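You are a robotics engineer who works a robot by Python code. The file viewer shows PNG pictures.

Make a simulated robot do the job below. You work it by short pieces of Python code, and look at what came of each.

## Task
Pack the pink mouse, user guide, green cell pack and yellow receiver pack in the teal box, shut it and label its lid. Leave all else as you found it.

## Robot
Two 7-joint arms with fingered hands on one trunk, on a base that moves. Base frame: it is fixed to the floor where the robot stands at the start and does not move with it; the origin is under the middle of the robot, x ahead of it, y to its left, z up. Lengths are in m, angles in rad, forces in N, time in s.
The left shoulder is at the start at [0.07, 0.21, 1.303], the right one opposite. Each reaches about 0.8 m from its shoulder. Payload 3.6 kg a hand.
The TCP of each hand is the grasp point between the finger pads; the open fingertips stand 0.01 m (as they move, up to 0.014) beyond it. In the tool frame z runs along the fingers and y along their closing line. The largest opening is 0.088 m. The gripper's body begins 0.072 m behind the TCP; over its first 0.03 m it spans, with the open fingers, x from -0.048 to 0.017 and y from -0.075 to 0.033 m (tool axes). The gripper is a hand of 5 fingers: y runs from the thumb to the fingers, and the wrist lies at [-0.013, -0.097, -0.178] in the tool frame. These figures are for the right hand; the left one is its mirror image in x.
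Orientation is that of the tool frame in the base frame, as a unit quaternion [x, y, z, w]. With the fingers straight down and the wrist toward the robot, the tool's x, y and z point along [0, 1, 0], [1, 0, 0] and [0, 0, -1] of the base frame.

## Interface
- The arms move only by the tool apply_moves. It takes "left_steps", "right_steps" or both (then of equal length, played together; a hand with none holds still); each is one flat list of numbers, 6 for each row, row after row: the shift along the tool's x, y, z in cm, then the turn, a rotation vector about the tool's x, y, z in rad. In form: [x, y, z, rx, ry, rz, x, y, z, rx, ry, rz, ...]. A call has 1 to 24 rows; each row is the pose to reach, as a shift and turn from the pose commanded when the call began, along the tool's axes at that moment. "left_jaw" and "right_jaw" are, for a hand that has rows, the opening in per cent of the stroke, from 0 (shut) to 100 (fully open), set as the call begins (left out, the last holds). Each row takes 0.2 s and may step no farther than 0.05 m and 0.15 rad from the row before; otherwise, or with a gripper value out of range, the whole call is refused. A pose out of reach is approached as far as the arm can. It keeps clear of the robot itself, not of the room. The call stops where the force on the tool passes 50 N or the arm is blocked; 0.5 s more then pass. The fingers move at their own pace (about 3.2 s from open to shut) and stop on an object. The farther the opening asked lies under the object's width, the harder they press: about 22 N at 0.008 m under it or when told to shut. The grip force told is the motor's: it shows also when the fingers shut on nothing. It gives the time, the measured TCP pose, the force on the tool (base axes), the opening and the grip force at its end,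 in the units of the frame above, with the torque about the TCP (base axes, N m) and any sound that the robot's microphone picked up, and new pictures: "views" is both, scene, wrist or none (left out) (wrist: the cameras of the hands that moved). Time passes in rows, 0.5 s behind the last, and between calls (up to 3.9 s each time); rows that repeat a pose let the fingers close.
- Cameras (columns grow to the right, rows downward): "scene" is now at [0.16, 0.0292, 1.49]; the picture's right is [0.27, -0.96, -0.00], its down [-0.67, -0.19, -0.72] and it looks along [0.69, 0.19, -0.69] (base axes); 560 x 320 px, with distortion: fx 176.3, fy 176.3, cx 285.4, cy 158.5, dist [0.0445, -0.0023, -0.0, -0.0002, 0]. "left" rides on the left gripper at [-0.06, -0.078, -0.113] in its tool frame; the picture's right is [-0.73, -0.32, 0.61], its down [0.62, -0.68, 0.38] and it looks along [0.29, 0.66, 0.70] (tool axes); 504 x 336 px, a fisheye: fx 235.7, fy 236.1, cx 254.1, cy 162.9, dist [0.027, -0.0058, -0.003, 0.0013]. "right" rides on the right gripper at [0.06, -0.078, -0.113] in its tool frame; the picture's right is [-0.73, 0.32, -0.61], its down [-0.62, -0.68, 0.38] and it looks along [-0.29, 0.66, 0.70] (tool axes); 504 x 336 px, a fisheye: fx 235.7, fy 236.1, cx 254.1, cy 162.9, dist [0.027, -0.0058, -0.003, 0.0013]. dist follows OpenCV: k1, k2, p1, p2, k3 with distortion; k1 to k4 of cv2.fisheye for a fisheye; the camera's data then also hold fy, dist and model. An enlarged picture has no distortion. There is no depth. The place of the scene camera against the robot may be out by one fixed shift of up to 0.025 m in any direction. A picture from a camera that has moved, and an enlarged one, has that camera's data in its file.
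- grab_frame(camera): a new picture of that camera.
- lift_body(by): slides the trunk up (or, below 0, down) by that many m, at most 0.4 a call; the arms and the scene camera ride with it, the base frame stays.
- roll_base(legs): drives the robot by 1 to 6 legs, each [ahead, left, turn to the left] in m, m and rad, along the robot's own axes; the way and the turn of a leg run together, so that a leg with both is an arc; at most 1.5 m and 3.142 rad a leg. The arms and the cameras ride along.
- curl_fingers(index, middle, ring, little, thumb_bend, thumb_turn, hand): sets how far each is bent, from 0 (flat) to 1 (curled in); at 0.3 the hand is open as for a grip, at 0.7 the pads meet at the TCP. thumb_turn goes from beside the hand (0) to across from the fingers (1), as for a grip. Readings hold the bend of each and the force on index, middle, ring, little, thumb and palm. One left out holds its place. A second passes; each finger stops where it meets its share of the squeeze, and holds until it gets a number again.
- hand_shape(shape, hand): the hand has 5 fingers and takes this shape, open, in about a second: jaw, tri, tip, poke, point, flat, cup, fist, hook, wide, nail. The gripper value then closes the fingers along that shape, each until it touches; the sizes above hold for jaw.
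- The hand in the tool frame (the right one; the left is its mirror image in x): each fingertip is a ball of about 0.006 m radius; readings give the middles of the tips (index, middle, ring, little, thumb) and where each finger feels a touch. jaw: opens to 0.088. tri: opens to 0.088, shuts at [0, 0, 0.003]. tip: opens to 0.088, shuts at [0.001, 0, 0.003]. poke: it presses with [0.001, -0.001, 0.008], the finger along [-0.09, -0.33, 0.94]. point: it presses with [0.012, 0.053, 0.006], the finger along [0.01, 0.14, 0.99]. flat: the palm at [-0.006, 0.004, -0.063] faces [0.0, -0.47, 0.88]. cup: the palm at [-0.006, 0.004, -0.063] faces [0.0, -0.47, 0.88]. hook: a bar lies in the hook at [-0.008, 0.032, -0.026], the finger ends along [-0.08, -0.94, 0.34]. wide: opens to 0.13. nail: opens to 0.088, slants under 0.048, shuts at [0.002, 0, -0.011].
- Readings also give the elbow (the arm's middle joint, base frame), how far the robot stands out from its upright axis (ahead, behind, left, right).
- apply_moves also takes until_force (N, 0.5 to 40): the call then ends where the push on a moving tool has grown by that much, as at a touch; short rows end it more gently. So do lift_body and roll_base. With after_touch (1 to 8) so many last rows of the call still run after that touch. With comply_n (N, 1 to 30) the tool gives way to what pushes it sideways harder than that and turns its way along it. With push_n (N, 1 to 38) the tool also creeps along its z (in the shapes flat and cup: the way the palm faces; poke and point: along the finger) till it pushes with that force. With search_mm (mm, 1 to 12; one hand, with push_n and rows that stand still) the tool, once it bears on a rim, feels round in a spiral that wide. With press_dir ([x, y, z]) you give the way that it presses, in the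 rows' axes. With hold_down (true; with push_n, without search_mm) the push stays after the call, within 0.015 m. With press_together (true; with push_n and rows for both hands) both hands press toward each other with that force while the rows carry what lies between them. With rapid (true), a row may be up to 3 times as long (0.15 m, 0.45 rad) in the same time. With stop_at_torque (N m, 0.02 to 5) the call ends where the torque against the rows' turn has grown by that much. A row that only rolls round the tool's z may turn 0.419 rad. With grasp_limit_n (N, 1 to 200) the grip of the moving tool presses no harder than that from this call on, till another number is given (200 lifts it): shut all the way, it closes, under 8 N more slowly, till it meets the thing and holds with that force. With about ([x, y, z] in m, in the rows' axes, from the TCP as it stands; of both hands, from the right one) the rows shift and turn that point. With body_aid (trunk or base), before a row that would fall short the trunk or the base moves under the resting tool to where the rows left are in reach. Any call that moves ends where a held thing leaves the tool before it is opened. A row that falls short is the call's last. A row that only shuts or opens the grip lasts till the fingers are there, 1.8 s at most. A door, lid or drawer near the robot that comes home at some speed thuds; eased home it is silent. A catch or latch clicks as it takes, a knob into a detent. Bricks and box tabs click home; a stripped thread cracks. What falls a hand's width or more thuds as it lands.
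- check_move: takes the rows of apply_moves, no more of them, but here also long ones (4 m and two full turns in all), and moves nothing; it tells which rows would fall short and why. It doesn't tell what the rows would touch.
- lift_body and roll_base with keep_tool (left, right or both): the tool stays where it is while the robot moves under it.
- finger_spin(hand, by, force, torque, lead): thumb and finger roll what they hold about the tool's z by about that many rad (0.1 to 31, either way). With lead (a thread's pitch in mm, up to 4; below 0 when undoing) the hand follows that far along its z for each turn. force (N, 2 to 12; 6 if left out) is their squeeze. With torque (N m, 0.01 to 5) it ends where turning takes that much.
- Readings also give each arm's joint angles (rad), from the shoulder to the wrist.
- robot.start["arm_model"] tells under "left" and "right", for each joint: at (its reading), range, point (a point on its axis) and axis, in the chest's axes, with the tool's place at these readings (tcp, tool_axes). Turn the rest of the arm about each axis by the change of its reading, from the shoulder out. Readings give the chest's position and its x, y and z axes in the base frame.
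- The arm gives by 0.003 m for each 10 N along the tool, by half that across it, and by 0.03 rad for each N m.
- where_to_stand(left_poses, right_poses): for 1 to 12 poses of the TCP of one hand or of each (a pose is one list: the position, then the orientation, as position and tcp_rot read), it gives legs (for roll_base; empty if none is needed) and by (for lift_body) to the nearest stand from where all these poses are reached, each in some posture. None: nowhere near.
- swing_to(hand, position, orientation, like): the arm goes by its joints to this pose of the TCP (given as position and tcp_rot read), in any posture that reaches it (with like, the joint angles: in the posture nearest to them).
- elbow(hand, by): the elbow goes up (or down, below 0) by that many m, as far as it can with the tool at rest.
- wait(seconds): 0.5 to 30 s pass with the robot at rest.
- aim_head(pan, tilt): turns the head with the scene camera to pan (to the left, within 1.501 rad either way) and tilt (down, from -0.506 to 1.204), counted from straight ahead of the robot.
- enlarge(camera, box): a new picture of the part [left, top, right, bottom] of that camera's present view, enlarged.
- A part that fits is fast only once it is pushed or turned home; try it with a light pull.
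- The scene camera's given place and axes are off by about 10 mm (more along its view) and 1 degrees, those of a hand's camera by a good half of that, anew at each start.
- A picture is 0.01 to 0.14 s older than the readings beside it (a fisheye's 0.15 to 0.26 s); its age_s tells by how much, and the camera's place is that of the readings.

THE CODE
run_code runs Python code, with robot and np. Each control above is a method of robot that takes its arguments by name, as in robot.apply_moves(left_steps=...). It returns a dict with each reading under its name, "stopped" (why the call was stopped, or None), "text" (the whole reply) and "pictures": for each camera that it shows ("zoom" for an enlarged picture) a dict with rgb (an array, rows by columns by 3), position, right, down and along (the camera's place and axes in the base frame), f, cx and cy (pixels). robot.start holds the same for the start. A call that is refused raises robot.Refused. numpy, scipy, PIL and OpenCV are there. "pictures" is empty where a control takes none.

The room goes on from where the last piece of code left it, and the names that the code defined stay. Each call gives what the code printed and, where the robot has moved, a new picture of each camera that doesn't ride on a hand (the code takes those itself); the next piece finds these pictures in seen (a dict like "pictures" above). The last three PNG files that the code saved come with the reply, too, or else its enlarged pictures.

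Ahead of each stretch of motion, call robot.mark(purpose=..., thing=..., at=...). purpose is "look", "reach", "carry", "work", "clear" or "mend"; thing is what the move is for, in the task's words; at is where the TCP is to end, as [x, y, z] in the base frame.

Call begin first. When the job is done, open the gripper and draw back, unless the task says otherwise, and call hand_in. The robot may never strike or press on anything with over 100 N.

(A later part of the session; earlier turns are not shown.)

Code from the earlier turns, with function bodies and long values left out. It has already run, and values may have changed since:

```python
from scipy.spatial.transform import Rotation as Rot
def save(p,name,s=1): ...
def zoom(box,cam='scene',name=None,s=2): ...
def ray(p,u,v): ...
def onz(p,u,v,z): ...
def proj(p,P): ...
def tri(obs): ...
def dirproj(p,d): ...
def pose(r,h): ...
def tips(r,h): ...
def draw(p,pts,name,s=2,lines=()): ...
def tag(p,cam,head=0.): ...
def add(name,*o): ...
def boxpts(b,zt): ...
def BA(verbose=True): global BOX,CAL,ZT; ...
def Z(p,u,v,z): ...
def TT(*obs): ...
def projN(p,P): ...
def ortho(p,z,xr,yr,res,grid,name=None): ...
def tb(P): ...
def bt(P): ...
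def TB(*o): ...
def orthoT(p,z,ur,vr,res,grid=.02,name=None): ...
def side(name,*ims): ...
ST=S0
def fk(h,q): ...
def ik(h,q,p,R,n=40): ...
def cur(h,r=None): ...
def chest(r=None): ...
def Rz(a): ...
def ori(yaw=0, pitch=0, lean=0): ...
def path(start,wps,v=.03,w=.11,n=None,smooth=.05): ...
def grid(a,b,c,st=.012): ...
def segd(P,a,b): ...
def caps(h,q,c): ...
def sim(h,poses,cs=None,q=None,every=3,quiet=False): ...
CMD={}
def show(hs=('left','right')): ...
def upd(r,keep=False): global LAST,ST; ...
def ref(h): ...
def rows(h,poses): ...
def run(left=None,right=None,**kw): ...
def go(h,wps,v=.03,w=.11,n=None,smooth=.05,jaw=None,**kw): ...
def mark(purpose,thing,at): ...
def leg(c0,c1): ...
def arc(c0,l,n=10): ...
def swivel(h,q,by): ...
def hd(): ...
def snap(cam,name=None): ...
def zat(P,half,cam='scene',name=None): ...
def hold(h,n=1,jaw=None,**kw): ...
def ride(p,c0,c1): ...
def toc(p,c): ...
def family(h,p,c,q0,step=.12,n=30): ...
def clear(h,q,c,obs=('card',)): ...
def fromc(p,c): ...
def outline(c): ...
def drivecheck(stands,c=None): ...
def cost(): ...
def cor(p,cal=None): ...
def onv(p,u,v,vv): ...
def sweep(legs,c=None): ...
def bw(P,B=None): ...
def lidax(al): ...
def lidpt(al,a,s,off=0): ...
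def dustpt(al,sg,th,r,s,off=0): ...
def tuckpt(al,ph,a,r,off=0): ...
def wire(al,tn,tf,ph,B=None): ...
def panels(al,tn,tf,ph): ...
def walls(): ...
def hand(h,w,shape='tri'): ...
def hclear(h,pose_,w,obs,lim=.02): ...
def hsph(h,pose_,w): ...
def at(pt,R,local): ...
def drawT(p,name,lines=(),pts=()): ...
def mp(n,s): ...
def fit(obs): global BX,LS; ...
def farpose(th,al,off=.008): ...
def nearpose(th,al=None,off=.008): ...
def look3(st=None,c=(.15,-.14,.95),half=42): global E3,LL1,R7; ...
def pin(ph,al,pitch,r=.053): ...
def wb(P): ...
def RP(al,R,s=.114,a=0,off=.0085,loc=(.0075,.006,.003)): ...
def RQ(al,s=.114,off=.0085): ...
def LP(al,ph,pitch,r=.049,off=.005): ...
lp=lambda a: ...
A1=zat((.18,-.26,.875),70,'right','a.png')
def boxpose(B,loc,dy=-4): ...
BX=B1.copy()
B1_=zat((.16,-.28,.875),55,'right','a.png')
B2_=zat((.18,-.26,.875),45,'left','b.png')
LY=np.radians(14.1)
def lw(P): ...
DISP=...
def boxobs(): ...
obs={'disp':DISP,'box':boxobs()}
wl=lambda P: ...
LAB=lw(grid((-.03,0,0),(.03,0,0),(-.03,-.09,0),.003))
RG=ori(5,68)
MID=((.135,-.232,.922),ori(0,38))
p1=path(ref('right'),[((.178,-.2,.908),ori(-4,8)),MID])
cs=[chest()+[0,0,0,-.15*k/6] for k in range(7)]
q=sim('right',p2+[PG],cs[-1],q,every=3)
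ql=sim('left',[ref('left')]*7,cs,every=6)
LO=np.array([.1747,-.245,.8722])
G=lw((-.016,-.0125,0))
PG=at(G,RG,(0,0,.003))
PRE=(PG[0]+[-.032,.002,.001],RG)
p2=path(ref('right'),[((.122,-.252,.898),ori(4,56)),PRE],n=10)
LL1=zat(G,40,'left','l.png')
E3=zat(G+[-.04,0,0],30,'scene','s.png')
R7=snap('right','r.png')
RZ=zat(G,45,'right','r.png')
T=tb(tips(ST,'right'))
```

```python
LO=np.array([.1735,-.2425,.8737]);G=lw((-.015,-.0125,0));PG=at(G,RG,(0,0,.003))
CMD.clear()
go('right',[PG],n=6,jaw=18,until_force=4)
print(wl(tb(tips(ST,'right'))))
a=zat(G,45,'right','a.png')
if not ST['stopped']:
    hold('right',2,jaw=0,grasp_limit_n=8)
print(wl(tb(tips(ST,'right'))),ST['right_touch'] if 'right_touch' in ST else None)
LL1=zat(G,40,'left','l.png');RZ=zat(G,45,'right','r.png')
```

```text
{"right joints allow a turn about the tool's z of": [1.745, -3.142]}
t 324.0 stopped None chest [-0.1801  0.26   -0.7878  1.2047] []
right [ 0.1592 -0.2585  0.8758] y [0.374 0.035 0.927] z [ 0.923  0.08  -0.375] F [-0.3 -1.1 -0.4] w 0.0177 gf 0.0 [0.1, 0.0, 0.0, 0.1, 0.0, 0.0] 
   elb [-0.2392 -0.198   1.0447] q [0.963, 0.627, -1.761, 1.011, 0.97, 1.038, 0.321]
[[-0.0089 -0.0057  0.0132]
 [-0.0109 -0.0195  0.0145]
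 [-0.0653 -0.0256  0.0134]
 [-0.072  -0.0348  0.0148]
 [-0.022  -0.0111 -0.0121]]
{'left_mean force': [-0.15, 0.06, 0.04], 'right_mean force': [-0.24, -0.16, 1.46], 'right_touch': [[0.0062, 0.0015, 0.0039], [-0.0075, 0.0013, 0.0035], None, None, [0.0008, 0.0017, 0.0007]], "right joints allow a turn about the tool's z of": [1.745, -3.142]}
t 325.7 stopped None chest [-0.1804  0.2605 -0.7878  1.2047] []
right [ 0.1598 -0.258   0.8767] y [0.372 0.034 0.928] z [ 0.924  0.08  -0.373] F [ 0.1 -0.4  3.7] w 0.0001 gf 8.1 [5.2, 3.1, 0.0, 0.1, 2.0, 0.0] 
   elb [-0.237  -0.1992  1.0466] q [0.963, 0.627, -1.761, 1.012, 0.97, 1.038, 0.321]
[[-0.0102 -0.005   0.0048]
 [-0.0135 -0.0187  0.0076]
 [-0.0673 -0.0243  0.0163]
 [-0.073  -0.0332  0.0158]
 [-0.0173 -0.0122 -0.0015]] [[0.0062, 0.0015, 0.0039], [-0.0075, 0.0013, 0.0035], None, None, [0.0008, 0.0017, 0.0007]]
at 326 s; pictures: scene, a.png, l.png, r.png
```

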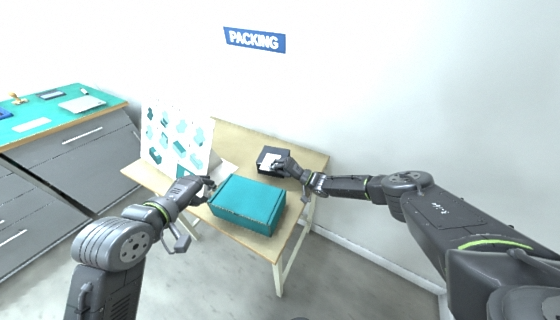

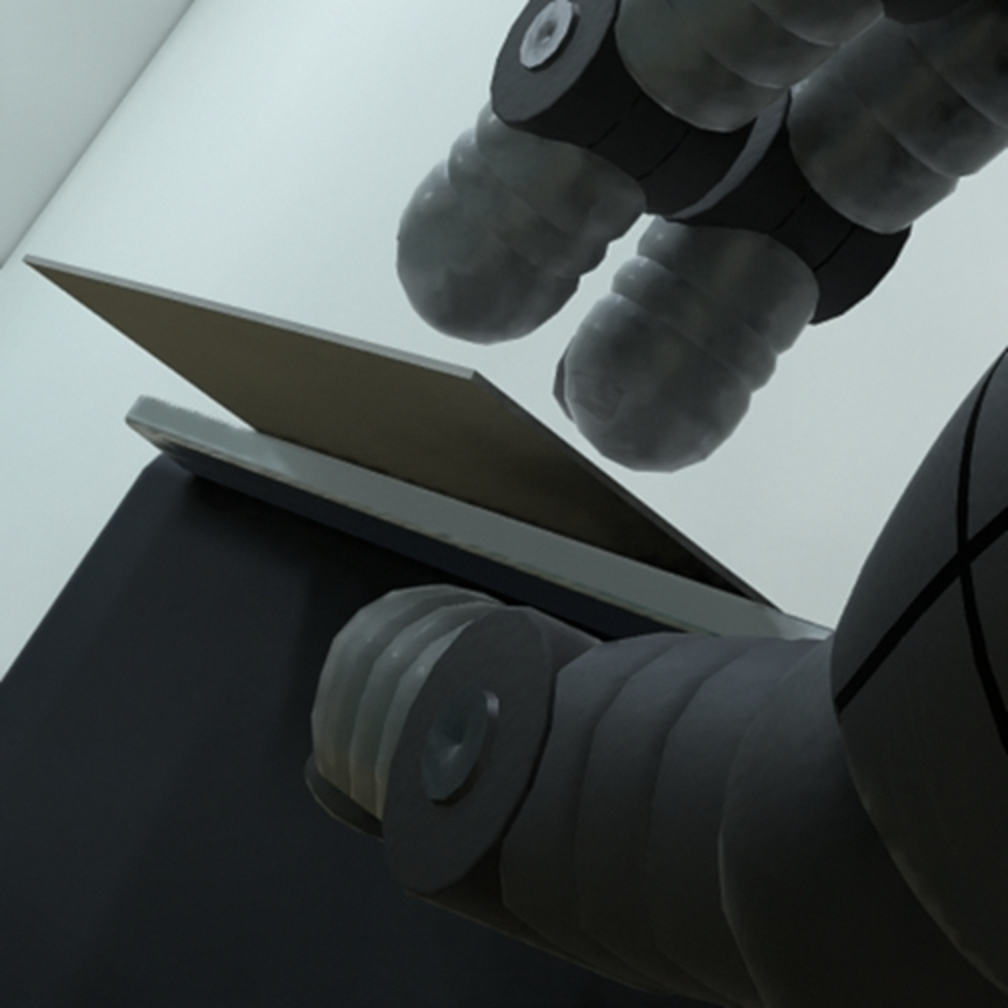

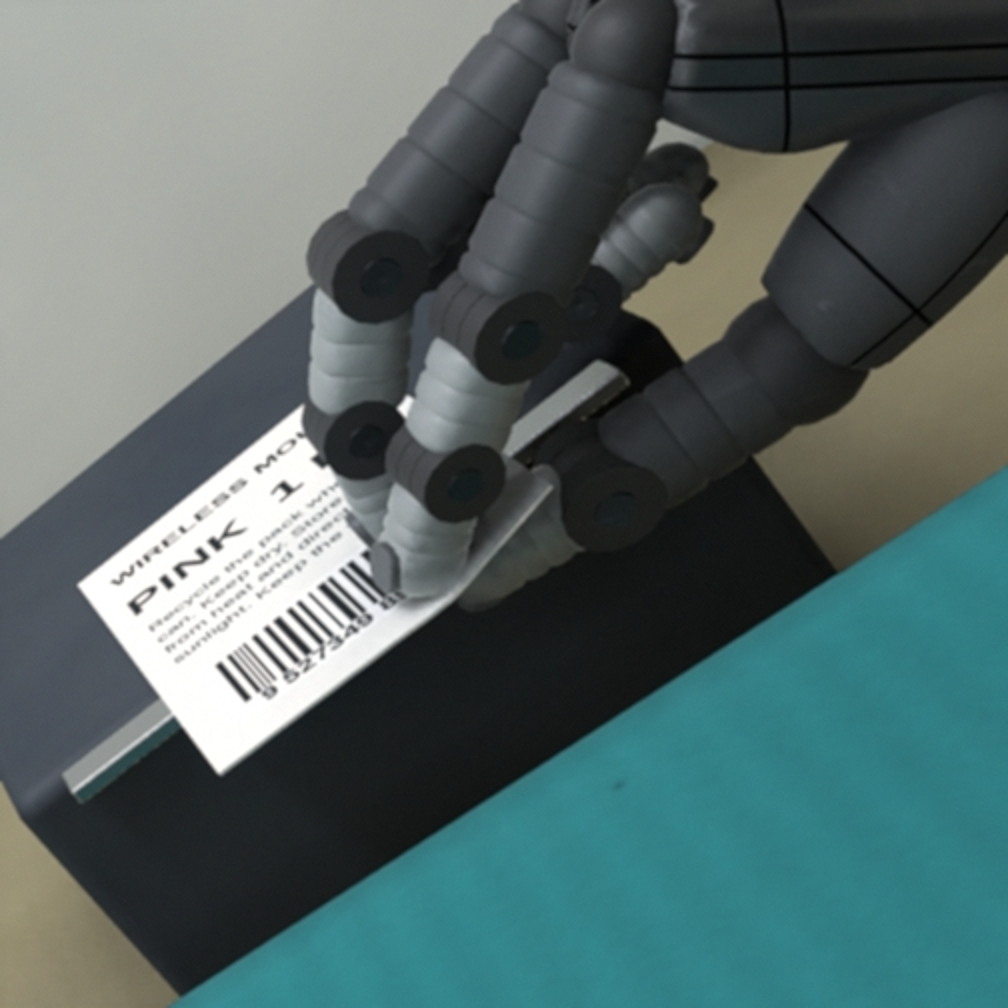

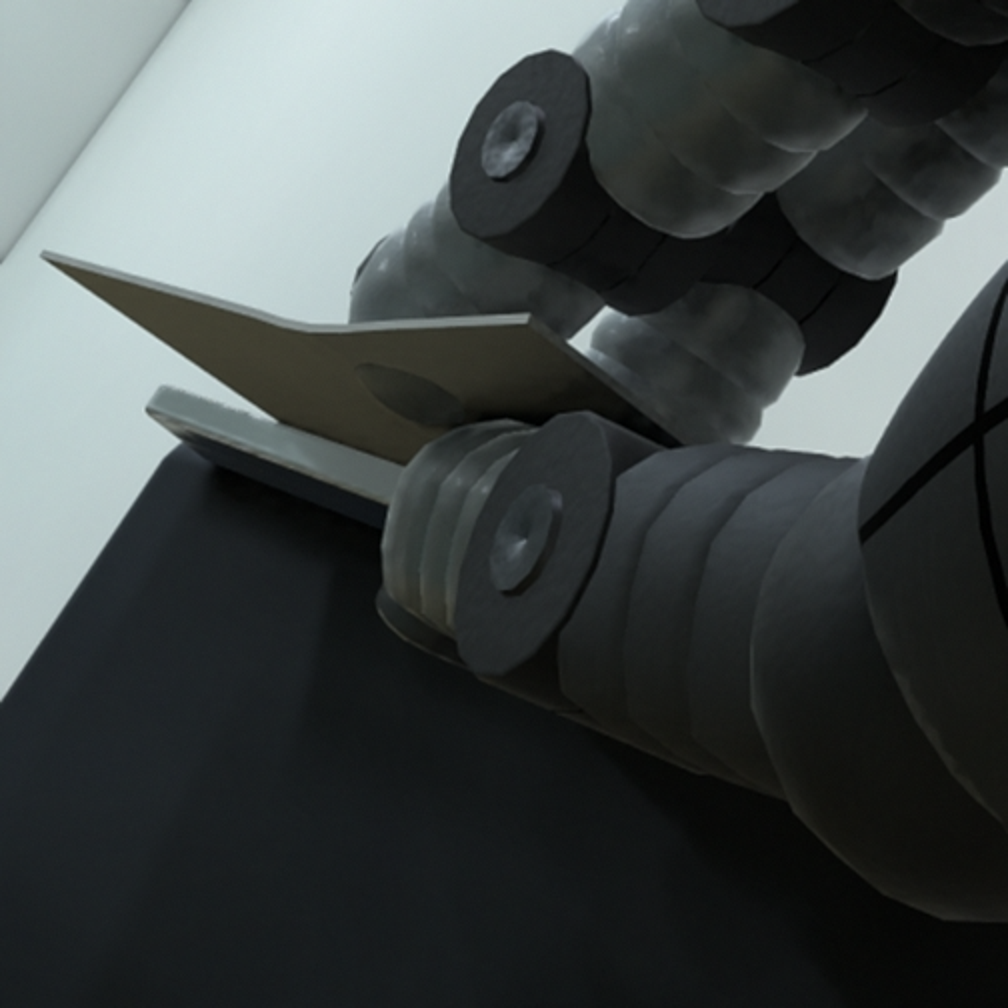

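```python
mark('carry','label',bw((-.034,.033,.905)))
P1=(PG[0]+Rz(LY)@[0,.008,.010],RG)
go('right',[P1],n=5)
print(wl(tb(tips(ST,'right'))),ST.get('right_touch'))
LL1=zat(G,40,'left','l.png');RZ=zat(G,50,'right','r.png')
```

```text
{'right_touch': [[0.007, -0.0016, 0.0027], [-0.0074, 0.0009, 0.0023], None, None, [-0.0007, 0.0002, 0.002]], "right joints allow a turn about the tool's z of": [1.745, -2.967]}
t 327.0 stopped None chest [-0.1802  0.2599 -0.7878  1.2046] []
right [ 0.1578 -0.252   0.8849] y [0.376 0.034 0.926] z [ 0.923  0.078 -0.377] F [ 0.5 -0.3  0. ] w 0.0001 gf 7.5 [3.6, 3.0, 0.1, 0.0, 6.3, 0.0] 
   elb [-0.2505 -0.2017  1.0521] q [0.969, 0.667, -1.747, 1.101, 0.981, 0.997, 0.281]
[[-0.0124  0.0022  0.0127]
 [-0.0144 -0.0128  0.0143]
 [-0.0726 -0.0177  0.0284]
 [-0.078  -0.0265  0.029 ]
 [-0.0179 -0.0058  0.0067]] [[0.007, -0.0016, 0.0027], [-0.0074, 0.0009, 0.0023], None, None, [-0.0007, 0.0002, 0.002]]
at 327 s; pictures: scene, l.png, r.png
```

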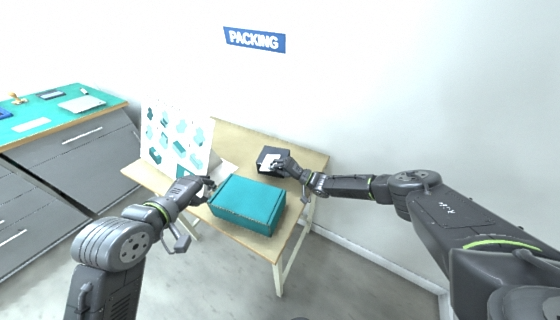

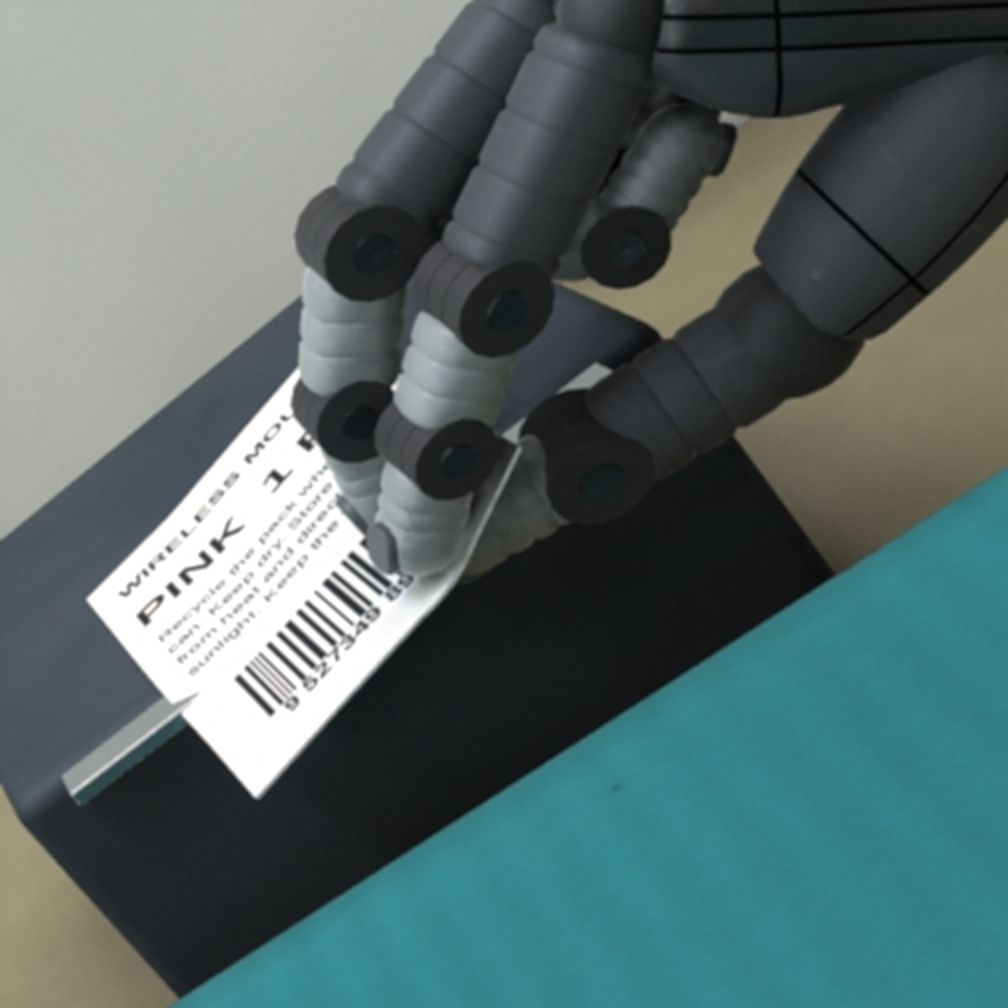

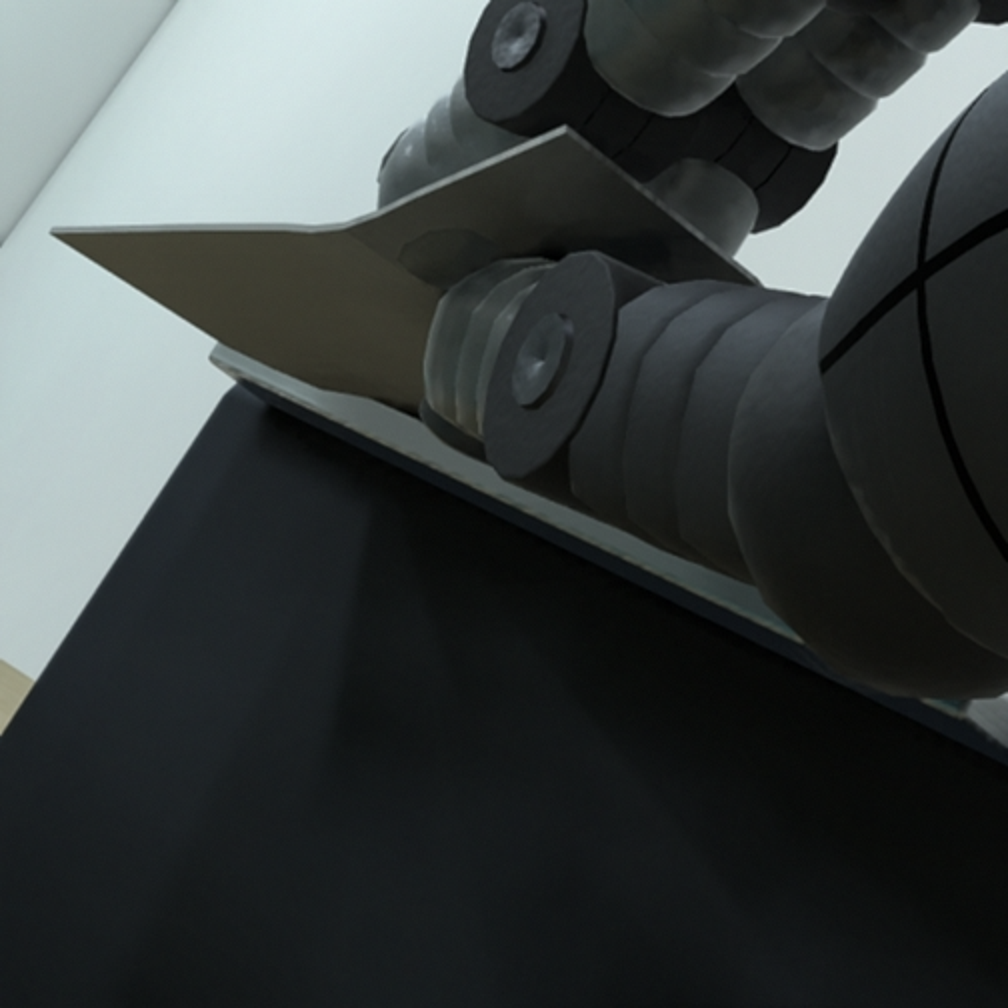

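```python
RH=ori(5-14.1+7.3,72)
PH=at(bw((-.034,.0325,.943)),RH,(0,0,.003))
pp=path(ref('right'),[(P1[0]+[-.004,.012,.045],None),((.145,-.2,.948),ori(3,70)),PH],v=.022)
obs={'disp':DISP,'box':boxobs(),'L':hsph('left',cur('left'),.01)}
for P in pp[::3]+pp[-1:]:print(P[0],hclear('right',P,0,obs,.03))
sim('right',pp,every=5)
run(right=pp)
print(ST.get('right_touch'))
G2=cur('right')[0]+[.01,-.03,-.02]
LL1=zat(G2,90,'left','l.png');RZ=zat(G2,75,'right','r.png');E3=zat(G2,32,'scene','s.png')
```

```text
[ 0.1566 -0.2486  0.8928] {'disp': [('ttip', 0.021), ('td', 0.021), ('mtip', 0.022)], 'table': [('w2', 0.024)]}
[ 0.1505 -0.2255  0.9357] {}
[ 0.14   -0.1748  0.9471] {}
[ 0.1295 -0.1211  0.9453] {}
[ 0.1212 -0.0788  0.9439] {}
[ 0.1212 -0.0788  0.9439] {}
0 [ 0.157 -0.249  0.893] err0.000 q [ 0.98  0.68 -1.75  1.14  0.99  0.98  0.28] elb [-0.25 -0.21  1.06] {'disp': (0.027, 'palm')}
5 [ 0.144 -0.193  0.947] err0.000 q [ 0.93  0.85 -1.63  1.59  1.15  0.81 -0.06] elb [-0.3  -0.21  1.07] {}
10 [ 0.126 -0.103  0.945] err0.000 q [ 0.73  0.85 -1.56  1.87  1.35  0.81 -0.52] elb [-0.32 -0.19  1.04] {}
12 [ 0.121 -0.079  0.944] err0.000 q [ 0.68  0.83 -1.55  1.92  1.39  0.83 -0.63] elb [-0.33 -0.18  1.03] {}
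{'right_touch': [[0.0076, -0.0003, 0.0029], [-0.0078, 0.0008, 0.0018], None, None, [0.0003, -0.0007, 0.0023]], "right joints allow a turn about the tool's z of": [2.269, -4.014]}
t 330.1 stopped None chest [-0.18    0.2615 -0.7878  1.2033] []
right [ 0.1226 -0.0801  0.9449] y [ 0.311 -0.013  0.95 ] z [ 0.95  -0.03  -0.312] F [-0.5  0.3 -0.2] w 0.0001 gf 8.4 [3.5, 3.0, 0.1, 0.0, 6.3, 0.1] 
   elb [-0.3291 -0.1845  1.0321] q [0.693, 0.834, -1.559, 1.932, 1.401, 0.834, -0.637]
[[0.0076, -0.0003, 0.0029], [-0.0078, 0.0008, 0.0018], None, None, [0.0003, -0.0007, 0.0023]]
at 330 s; pictures: scene, l.png, r.png, s.png
```

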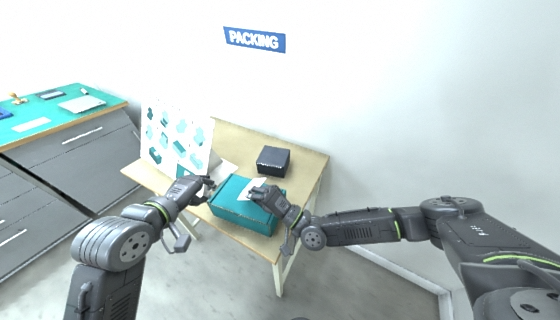

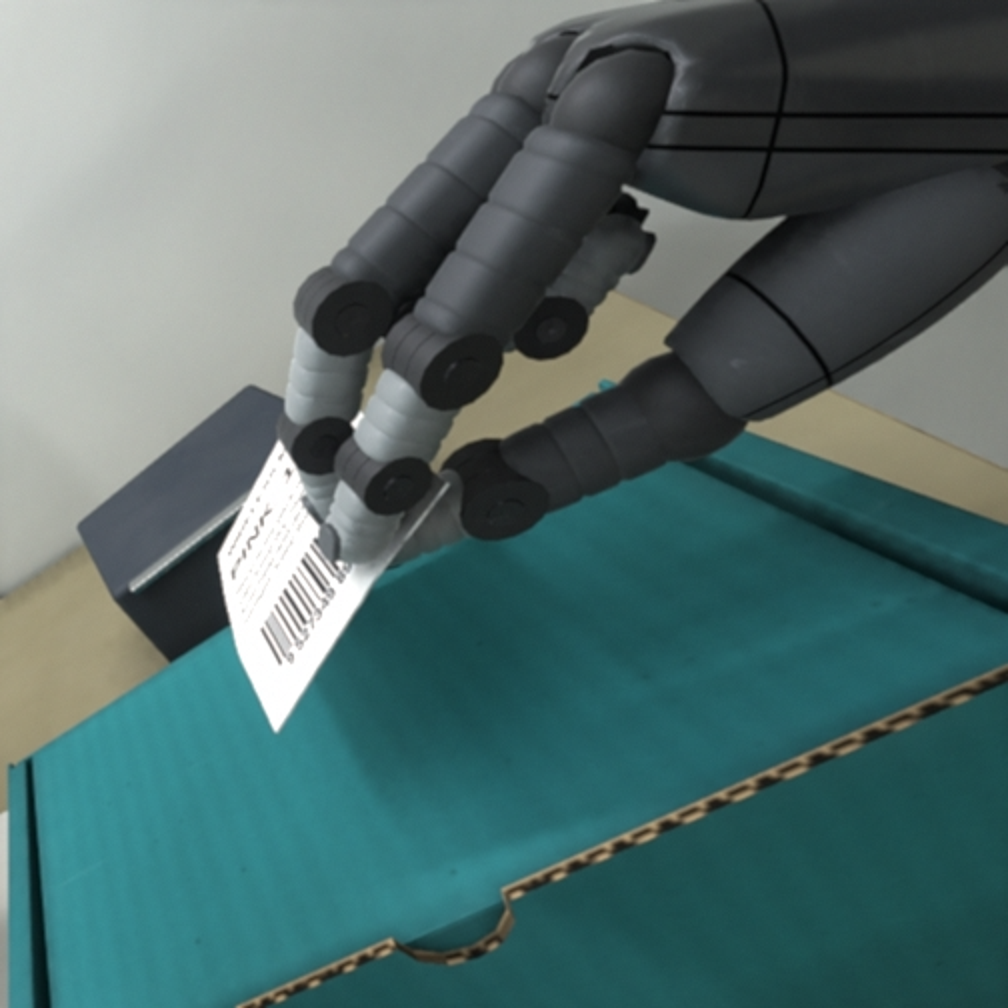

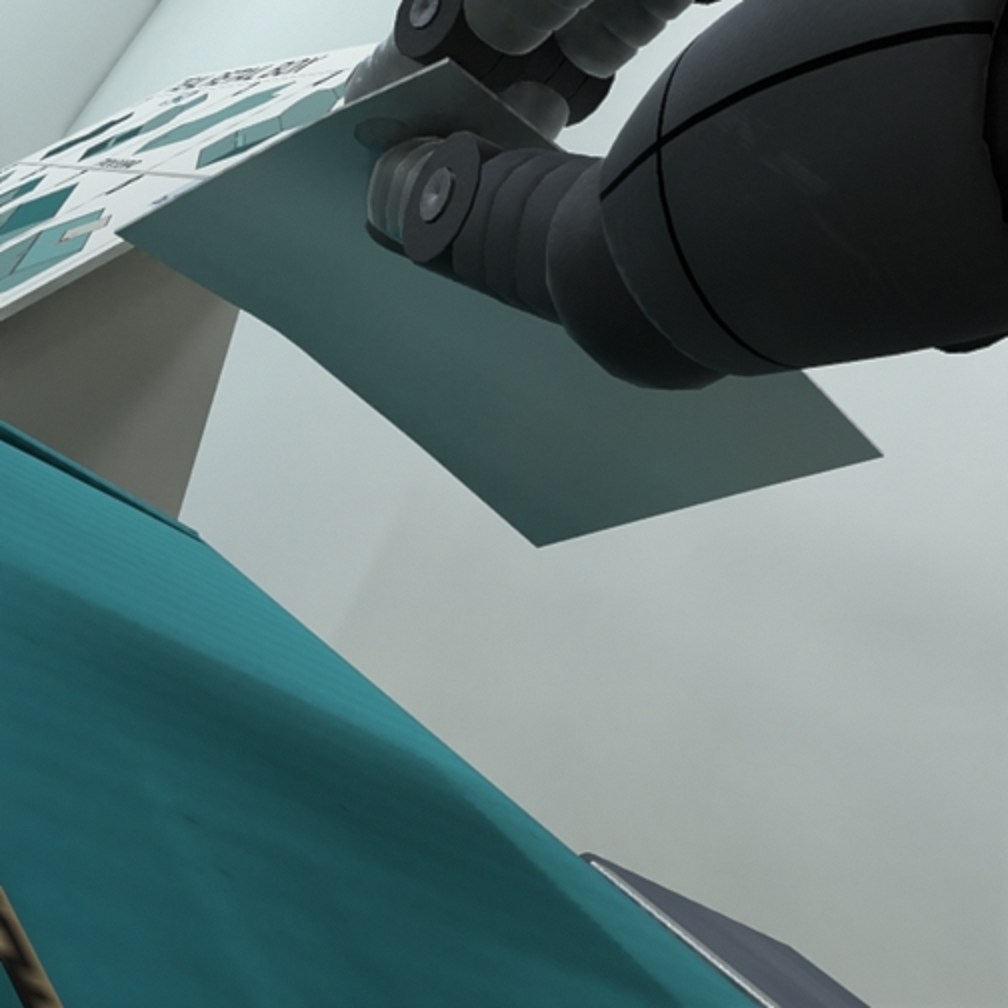

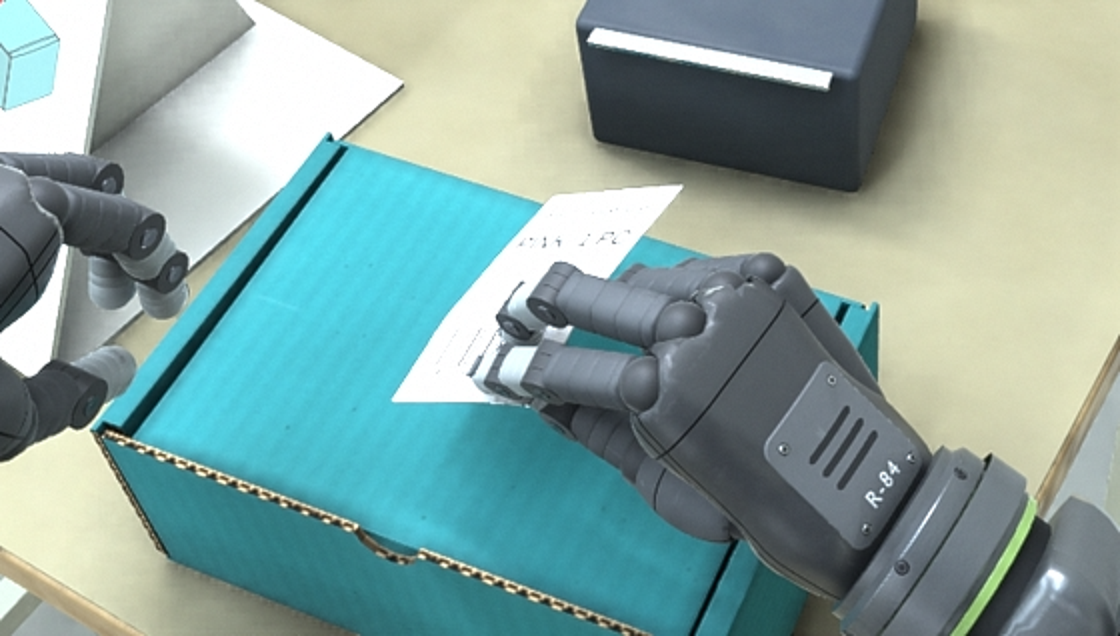

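```python
Cn={}
for n,o in {'farfront':((LL1,276,732),(RZ,115,234),(E3,392,401)),'farrear':((LL1,217,556),(RZ,537,547),(E3,553,195)),'nearrear':((RZ,884,456),(E3,683,184)),'nearfront':((LL1,450,482),(RZ,447,59)),'box fbt':((LL1,10,765),(RZ,197,528),(E3,328,134))}.items():
    X,e=TB(*o);Cn[n]=X;print(n,wb(X),e)
print(wb(cur('right')[0]),wb(tb(tips(ST,'right'))))
for n,uv in {'fbt':(328,134),'nbt':(879,305),'fft':(93,430),'notchL':(357,526),'notchR':(420,552)}.items():print(n,wb(tb(Z(E3,*uv,.883))))
for uv in((394,942),(503,892)):print(wb(tb(Z(LL1,*uv,.883))))
CZ=zat((.45,-.14,.95),45,'scene','c.png')
```

```text
farfront [0.0068 0.0409 0.9203] [0.0013 0.0007 0.0015]
farrear [ 0.001  -0.0491  0.9171] [0.001  0.0008 0.0008]
nearrear [-0.052  -0.0457  0.9485] [0.0001 0.0001]
nearfront [-0.0444  0.0425  0.9508] [0.0001 0.0001]
box fbt [ 0.1086 -0.065   0.8862] [0.001  0.0006 0.0006]
[-0.0356  0.0315  0.9449] [[-0.0305  0.0391  0.9467]
 [-0.0327  0.0241  0.9483]
 [-0.0916  0.0192  0.9582]
 [-0.0971  0.0104  0.9586]
 [-0.0355  0.031   0.9404]]
fbt [ 0.1102 -0.0674  0.883 ]
nbt [-0.11   -0.0687  0.883 ]
fft [0.1095 0.0681 0.883 ]
notchL [0.0112 0.0667 0.883 ]
notchR [-0.0116  0.0673  0.883 ]
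[0.0131 0.0662 0.883 ]
[-0.0091  0.0658  0.883 ]
at 330 s; pictures: c.png
```

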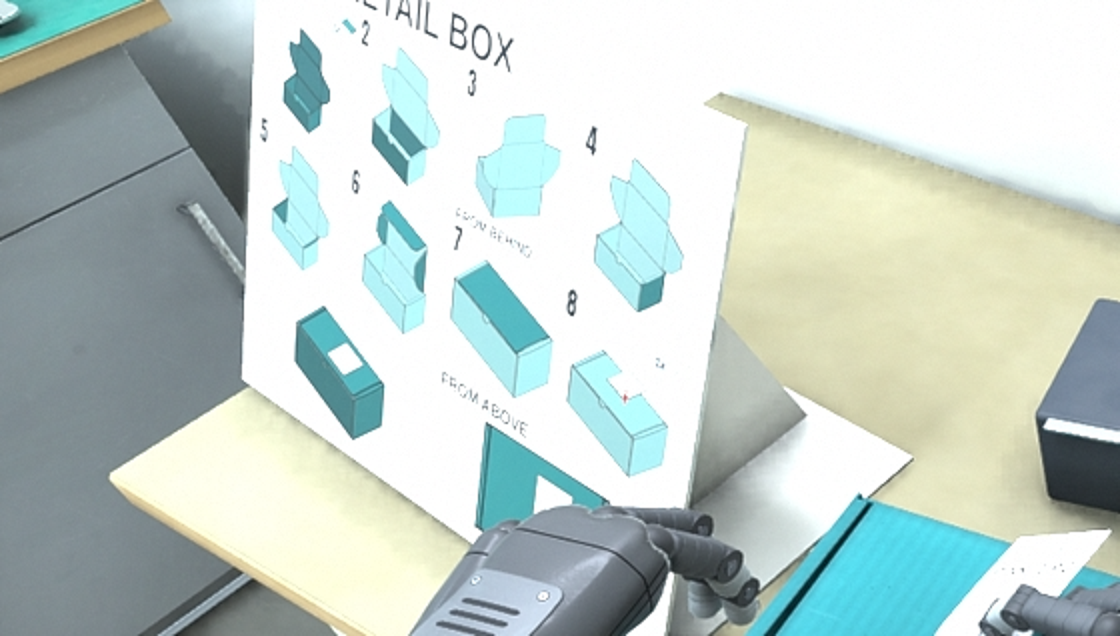

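```python
# kinks along far edge
def onedge(p,uv,A,B):
    ts=np.linspace(0,1,201);d=[np.hypot(*(np.array(proj(cor(p),bt(A+(B-A)*t)))*2+.5-uv)) for t in ts];return ts[np.argmin(d)]
print([onedge(RZ,uv,Cn['farfront'],Cn['farrear']) for uv in((115,234),(278,328),(405,428),(537,547))])
pr,Rr=cur('right');LT_={k:Rr.T@(v-pr) for k,v in Cn.items()}
e=(Cn['farfront']-Cn['farrear']+Cn['nearfront']-Cn['nearrear']);e/=np.linalg.norm(e)
want=Rz(BX[2])@np.array([0,1,-.02]);want/=np.linalg.norm(want)
ax=np.cross(e,want);Rc=Rot.from_rotvec(ax/np.linalg.norm(ax)*np.arcsin(np.linalg.norm(ax))).as_matrix()
mid=(LT_['farfront']+LT_['farrear'])/2
obs={'box':boxobs()}
for dp in(0,6,10,14):
    R=Rot.from_rotvec(want*np.radians(dp)).as_matrix()@Rc@Rr
    P=at(bw((.0105,0,.885)),R,mid);print(dp,wb(P[0]),R[:,2],hclear('right',P,-.004,obs,.03))
    if dp==10:RLAY=R;PT=P
for dz in(0,.08):
  c=chest()+[0,0,0,dz];cs=[chest()+[0,0,0,dz*k/4] for k in range(5)]
  for pit in(0,20):
    PL=(bw((.002,0,.896)),ori(277.3,pit));print(dz,pit)
    q=sim('left',[ref('left')]*5,cs,quiet=True)
    sim('left',path(cur('left'),[(PL[0]+[.02,.01,.04],PL[1]),PL]),c,q,every=5)
    print(hclear('left',PL,.05,{'R':hsph('right',(bw((-.034,.033,.9)),RLAY),0)},.03))
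  q=sim('right',[ref('right')]*5,cs,quiet=True);sim('right',path(cur('right'),[PT]),c,q,every=9)
print(ST['left_fingertips'])
```

```text
[np.float64(0.01), np.float64(0.325), np.float64(0.63), np.float64(1.0)]
0 [-0.0315  0.0339  0.9095] [ 0.9514  0.0255 -0.3068] {'box': [('tb', 0.001), ('tm', 0.005), ('td', 0.007)]}
6 [-0.0287  0.034   0.9137] [ 0.9145  0.0188 -0.4041] {'box': [('tb', 0.013), ('td', 0.013), ('tm', 0.013)]}
10 [-0.0265  0.034   0.9164] [ 0.8844  0.0137 -0.4665] {'box': [('td', 0.017), ('tm', 0.019), ('tb', 0.02)]}
14 [-0.0242  0.0341  0.9189] [ 0.85    0.0081 -0.5267] {'box': [('td', 0.021), ('ttip', 0.023), ('tm', 0.024)]}
0 0
0 [ 0.202 -0.025  0.981] err0.000 q [ 0.12  0.2  -0.26  2.31  0.41 -1.23 -0.07] elb [0.1  0.35 0.91] {}
5 [ 0.185 -0.09   0.94 ] err0.000 q [ 0.71  0.37 -0.81  1.9   0.6  -1.41  0.34] elb [0.23 0.28 0.99] {}
8 [ 0.164 -0.107  0.896] err0.000 q [ 0.69  0.3  -0.89  1.79  0.54 -1.35  0.35] elb [0.21 0.27 0.98] {}
{'R': [('td', 0.017), ('ttip', 0.02), ('tm', 0.025)]}
0 20
0 [ 0.201 -0.028  0.979] err0.000 q [ 0.11  0.2  -0.27  2.3   0.41 -1.19 -0.08] elb [0.1  0.36 0.91] {}
5 [ 0.169 -0.104  0.906] err0.000 q [ 0.23  0.07 -0.45  1.95  0.31 -1.14 -0.11] elb [0.09 0.3  0.91] {}
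6 [ 0.164 -0.107  0.896] err0.000 q [ 0.21  0.07 -0.47  1.94  0.29 -1.1  -0.12] elb [0.09 0.3  0.91] {}
{'R': [('td', 0.017), ('tm', 0.017), ('tb', 0.021)]}
0 [ 0.124 -0.08   0.94 ] err0.000 q [ 0.7   0.84 -1.56  1.92  1.41  0.8  -0.64] elb [-0.32 -0.19  1.03] {}
3 [ 0.131 -0.076  0.916] err0.000 q [ 0.75  0.84 -1.59  1.91  1.46  0.64 -0.67] elb [-0.32 -0.19  1.04] {}
0.08 0
0 [ 0.202 -0.025  0.981] err0.000 q [-0.03  0.22 -0.28  2.16  0.41 -0.94 -0.18] elb [0.07 0.39 0.98] {}
5 [ 0.185 -0.09   0.94 ] err0.000 q [ 0.33  0.05 -0.45  1.79  0.29 -1.37 -0.12] elb [0.11 0.28 1.  ] {}
8 [ 0.164 -0.107  0.896] err0.000 q [ 0.32 -0.   -0.51  1.64  0.24 -1.28 -0.11] elb [0.09 0.27 1.  ] {}
{'R': [('td', 0.017), ('ttip', 0.02), ('tm', 0.025)]}
0.08 20
0 [ 0.201 -0.028  0.979] err0.000 q [-0.04  0.22 -0.29  2.15  0.42 -0.91 -0.19] elb [0.07 0.39 0.98] {}
5 [ 0.169 -0.104  0.906] err0.000 q [ 0.13  0.07 -0.45  1.77  0.32 -0.89 -0.23] elb [0.07 0.32 0.98] {}
6 [ 0.164 -0.107  0.896] err0.000 q [ 0.13  0.06 -0.46  1.74  0.31 -0.86 -0.23] elb [0.07 0.32 0.98] {}
{'R': [('td', 0.017), ('tm', 0.017), ('tb', 0.021)]}
0 [ 0.124 -0.08   0.94 ] err0.000 q [ 0.65  0.71 -1.64  1.62  1.24  0.95 -0.46] elb [-0.3  -0.17  1.08] {}
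3 [ 0.131 -0.076  0.916] err0.000 q [ 0.7   0.71 -1.68  1.61  1.25  0.8  -0.47] elb [-0.29 -0.17  1.09] {}
[[-0.0084, 0.011, 0.0025], [0.008, 0.0102, 0.0031], [0.0213, -0.0059, -0.0466], [0.0315, -0.0074, -0.052], [-0.0001, -0.0105, 0.0025]]
at 330 s; pictures: none, as the robot has not moved
```

```python
PF=at(bw((-.0305,wb(PT[0])[1],.9035)),RLAY,(0,0,.002))
print(wb(PF[0]),hclear('right',PF,-.004,obs,.03))
CMD.clear()
RLF=ori(277.3,1)
PLH=(bw((.002,0,.914)),RLF)
Rs_=path(ref('right'),[(PT[0]+[0,0,.008],RLAY),PT,PF],n=14,smooth=.03)
Ls=path(ref('left'),[(PLH[0]+[.018,.02,.025],ori(278,12)),PLH],n=14)
run(left=Ls,right=Rs_,left_jaw=55)
G2=bw((-.018,0,.89))
def labwire(): 
    c=[bw((a,b,.885)) for a,b in((.011,.045),(.011,-.045),(-.049,-.045),(-.049,.045))];return [(c[i],c[i-1]) for i in range(4)]
def looklab():
    global LL1,RZ,E3
    LL1=zat(G2,100,'left');RZ=zat(G2,75,'right');E3=zat(G2,32,'scene')
    for p,n in((LL1,'l.png'),(RZ,'r.png'),(E3,'s.png')):drawT(p,n,labwire())
looklab();print(wb(tb(tips(ST,'left'))))
```

```text
[-0.0323  0.0342  0.9044] {'box': [('td', 0.005), ('tm', 0.007), ('tb', 0.008)]}
{'right_touch': [[0.0075, 0.0004, 0.0038], [-0.0074, 0.002, 0.0015], None, None, [0.0014, 0.0002, 0.0019]], "left joints allow a turn about the tool's z of": [1.92, -2.094], "right joints allow a turn about the tool's z of": [2.269, -2.269]}
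t 333.4 stopped None chest [-0.1804  0.26   -0.7878  1.203 ] []
left [ 0.1662 -0.1067  0.9135] y [ 0.132 -0.991  0.018] z [ 0.006 -0.017 -1.   ] F [-0.3 -0.6 -0.1] w 0.0476 gf 0.1 [0.0, 0.1, 0.0, 0.1, 0.1, 0.0] 
   elb [0.203  0.2666 0.9778] q [0.663, 0.279, -0.827, 1.843, 0.513, -1.41, 0.321]
right [ 0.1255 -0.0751  0.9055] y [0.459 0.079 0.885] z [ 0.887  0.01  -0.462] F [-0.5  0.2 -0.1] w 0.0007 gf 8.5 [3.5, 2.7, 0.0, 0.0, 6.3, 0.0] 
   elb [-0.322  -0.189   1.0329] q [0.731, 0.838, -1.6, 1.895, 1.421, 0.677, -0.661]
[[-0.0036 -0.0297  0.9114]
 [ 0.0124 -0.0301  0.9112]
 [ 0.0254  0.0065  0.9601]
 [ 0.0356  0.0081  0.9655]
 [ 0.0043  0.0304  0.9104]]
at 333 s; pictures: scene, l.png, r.png, s.png
```

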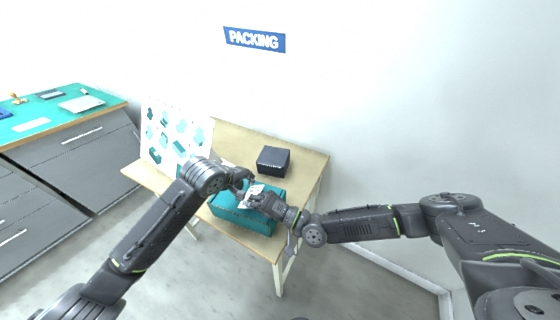

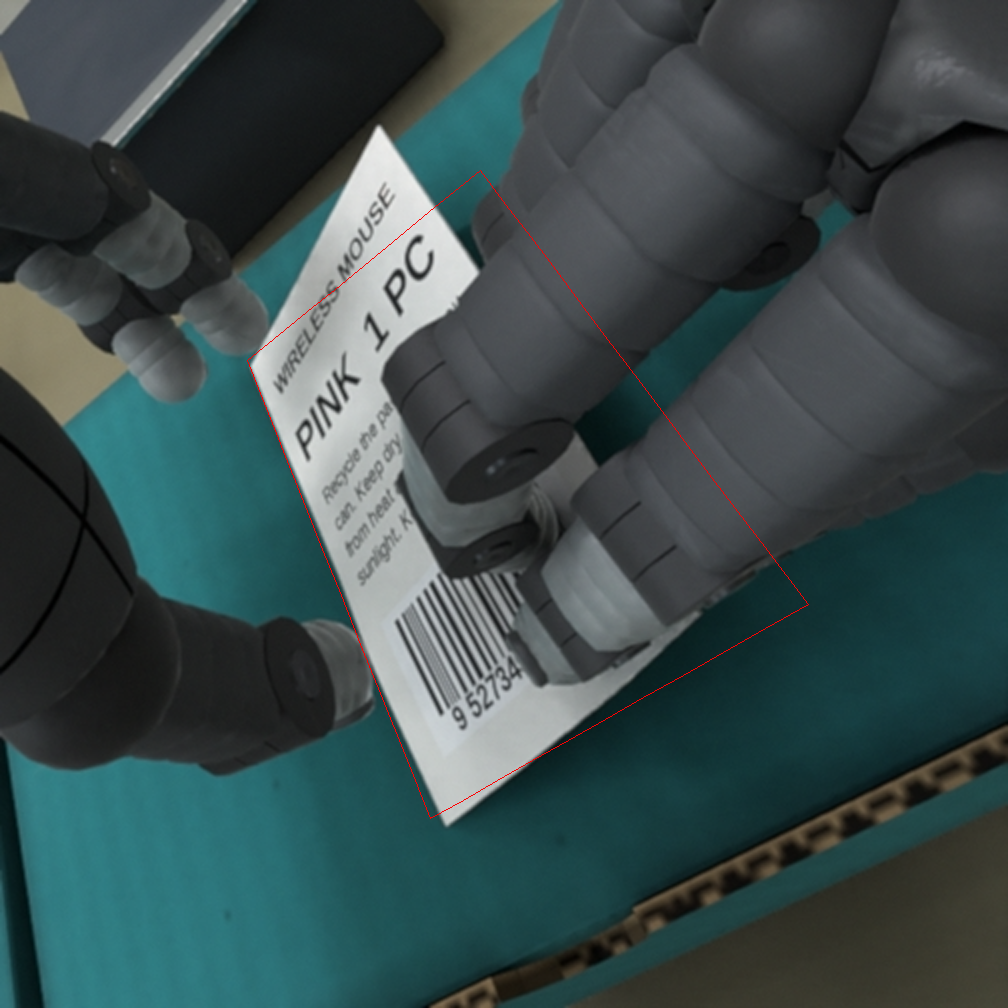

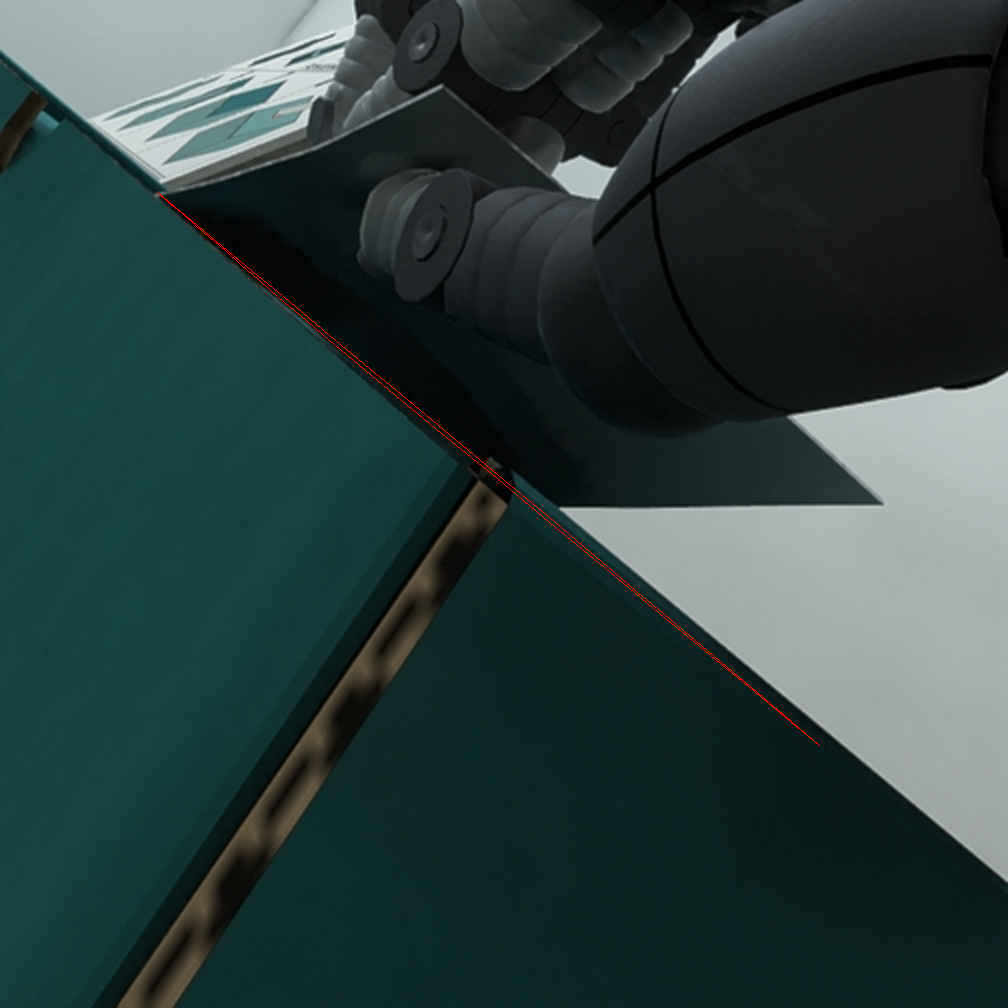

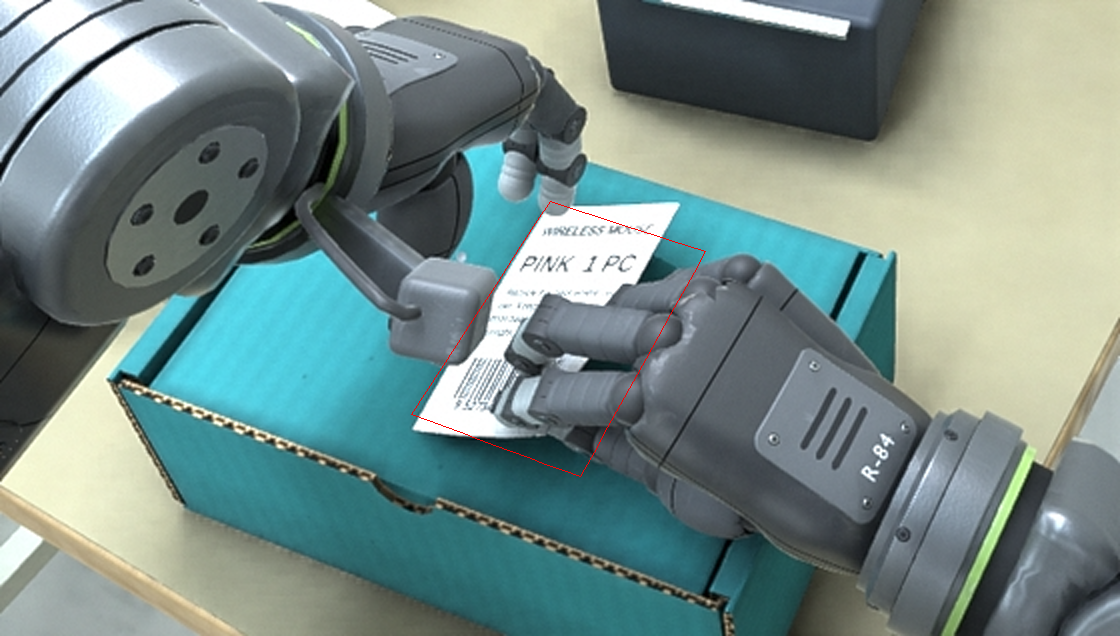

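```python
CMD.pop('left',None)
pl,Rl=cur('left')
PLD=(np.r_[(pl+[-.001,0,0])[:2],.889],RLF)
mark('work','label',np.r_[PLD[0][:2],.893])
go('left',[PLD],n=9,until_force=5)
print(wb(tb(tips(ST,'left'))));show(['right'])
looklab()
```

```text
{'left_touch': [[-0.0105, 0.0328, 0.0098], [0.0038, 0.0293, 0.0101], None, None, [-0.0033, -0.0358, 0.0104]], 'right_touch': [[0.0068, 0.0005, 0.0023], [-0.0069, 0.0014, 0.0019], None, None, [0.0003, -0.0004, 0.0026]], "left joints allow a turn about the tool's z of": [1.92, -0.349], 'stopped in row 9 (left hand)': "the force on the tool changed by as much as was asked; the commanded pose now lies on the row's line, as far along as the tool got"}
t 335.8 stopped stopped in row 9 (left hand): the force on the tool changed by as much as was asked; the commanded pose now lies on the row's line, as far along as the tool got chest [-0.1802  0.2601 -0.7878  1.2033] []
left [ 0.1627 -0.1073  0.8941] y [ 0.132 -0.991  0.02 ] z [ 0.005 -0.019 -1.   ] F [-0.3 -1.2  1.8] w 0.0486 gf 0.2 [0.3, 0.8, 0.0, 0.0, 0.3, 0.0] 
   elb [0.2385 0.2729 1.0102] q [0.799, 0.389, -1.059, 1.813, 0.59, -1.253, 0.494]
[[-0.0064 -0.0317  0.8912]
 [ 0.0076 -0.0306  0.8919]
 [ 0.0219  0.0064  0.9406]
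 [ 0.0321  0.0081  0.946 ]
 [ 0.0008  0.0302  0.8909]]
t 335.8 stopped stopped in row 9 (left hand): the force on the tool changed by as much as was asked; the commanded pose now lies on the row's line, as far along as the tool got chest [-0.1802  0.2601 -0.7878  1.2033] []
right [ 0.1246 -0.0764  0.9046] y [0.459 0.079 0.885] z [ 0.887  0.01  -0.462] F [ 0.4  0.1 -0.1] w 0.0002 gf 7.8 [2.6, 2.6, 0.0, 0.1, 5.9, 0.0] 
   elb [-0.322  -0.189   1.0329] q [0.731, 0.836, -1.602, 1.892, 1.419, 0.677, -0.658]
at 336 s; pictures: scene, l.png, r.png, s.png
```

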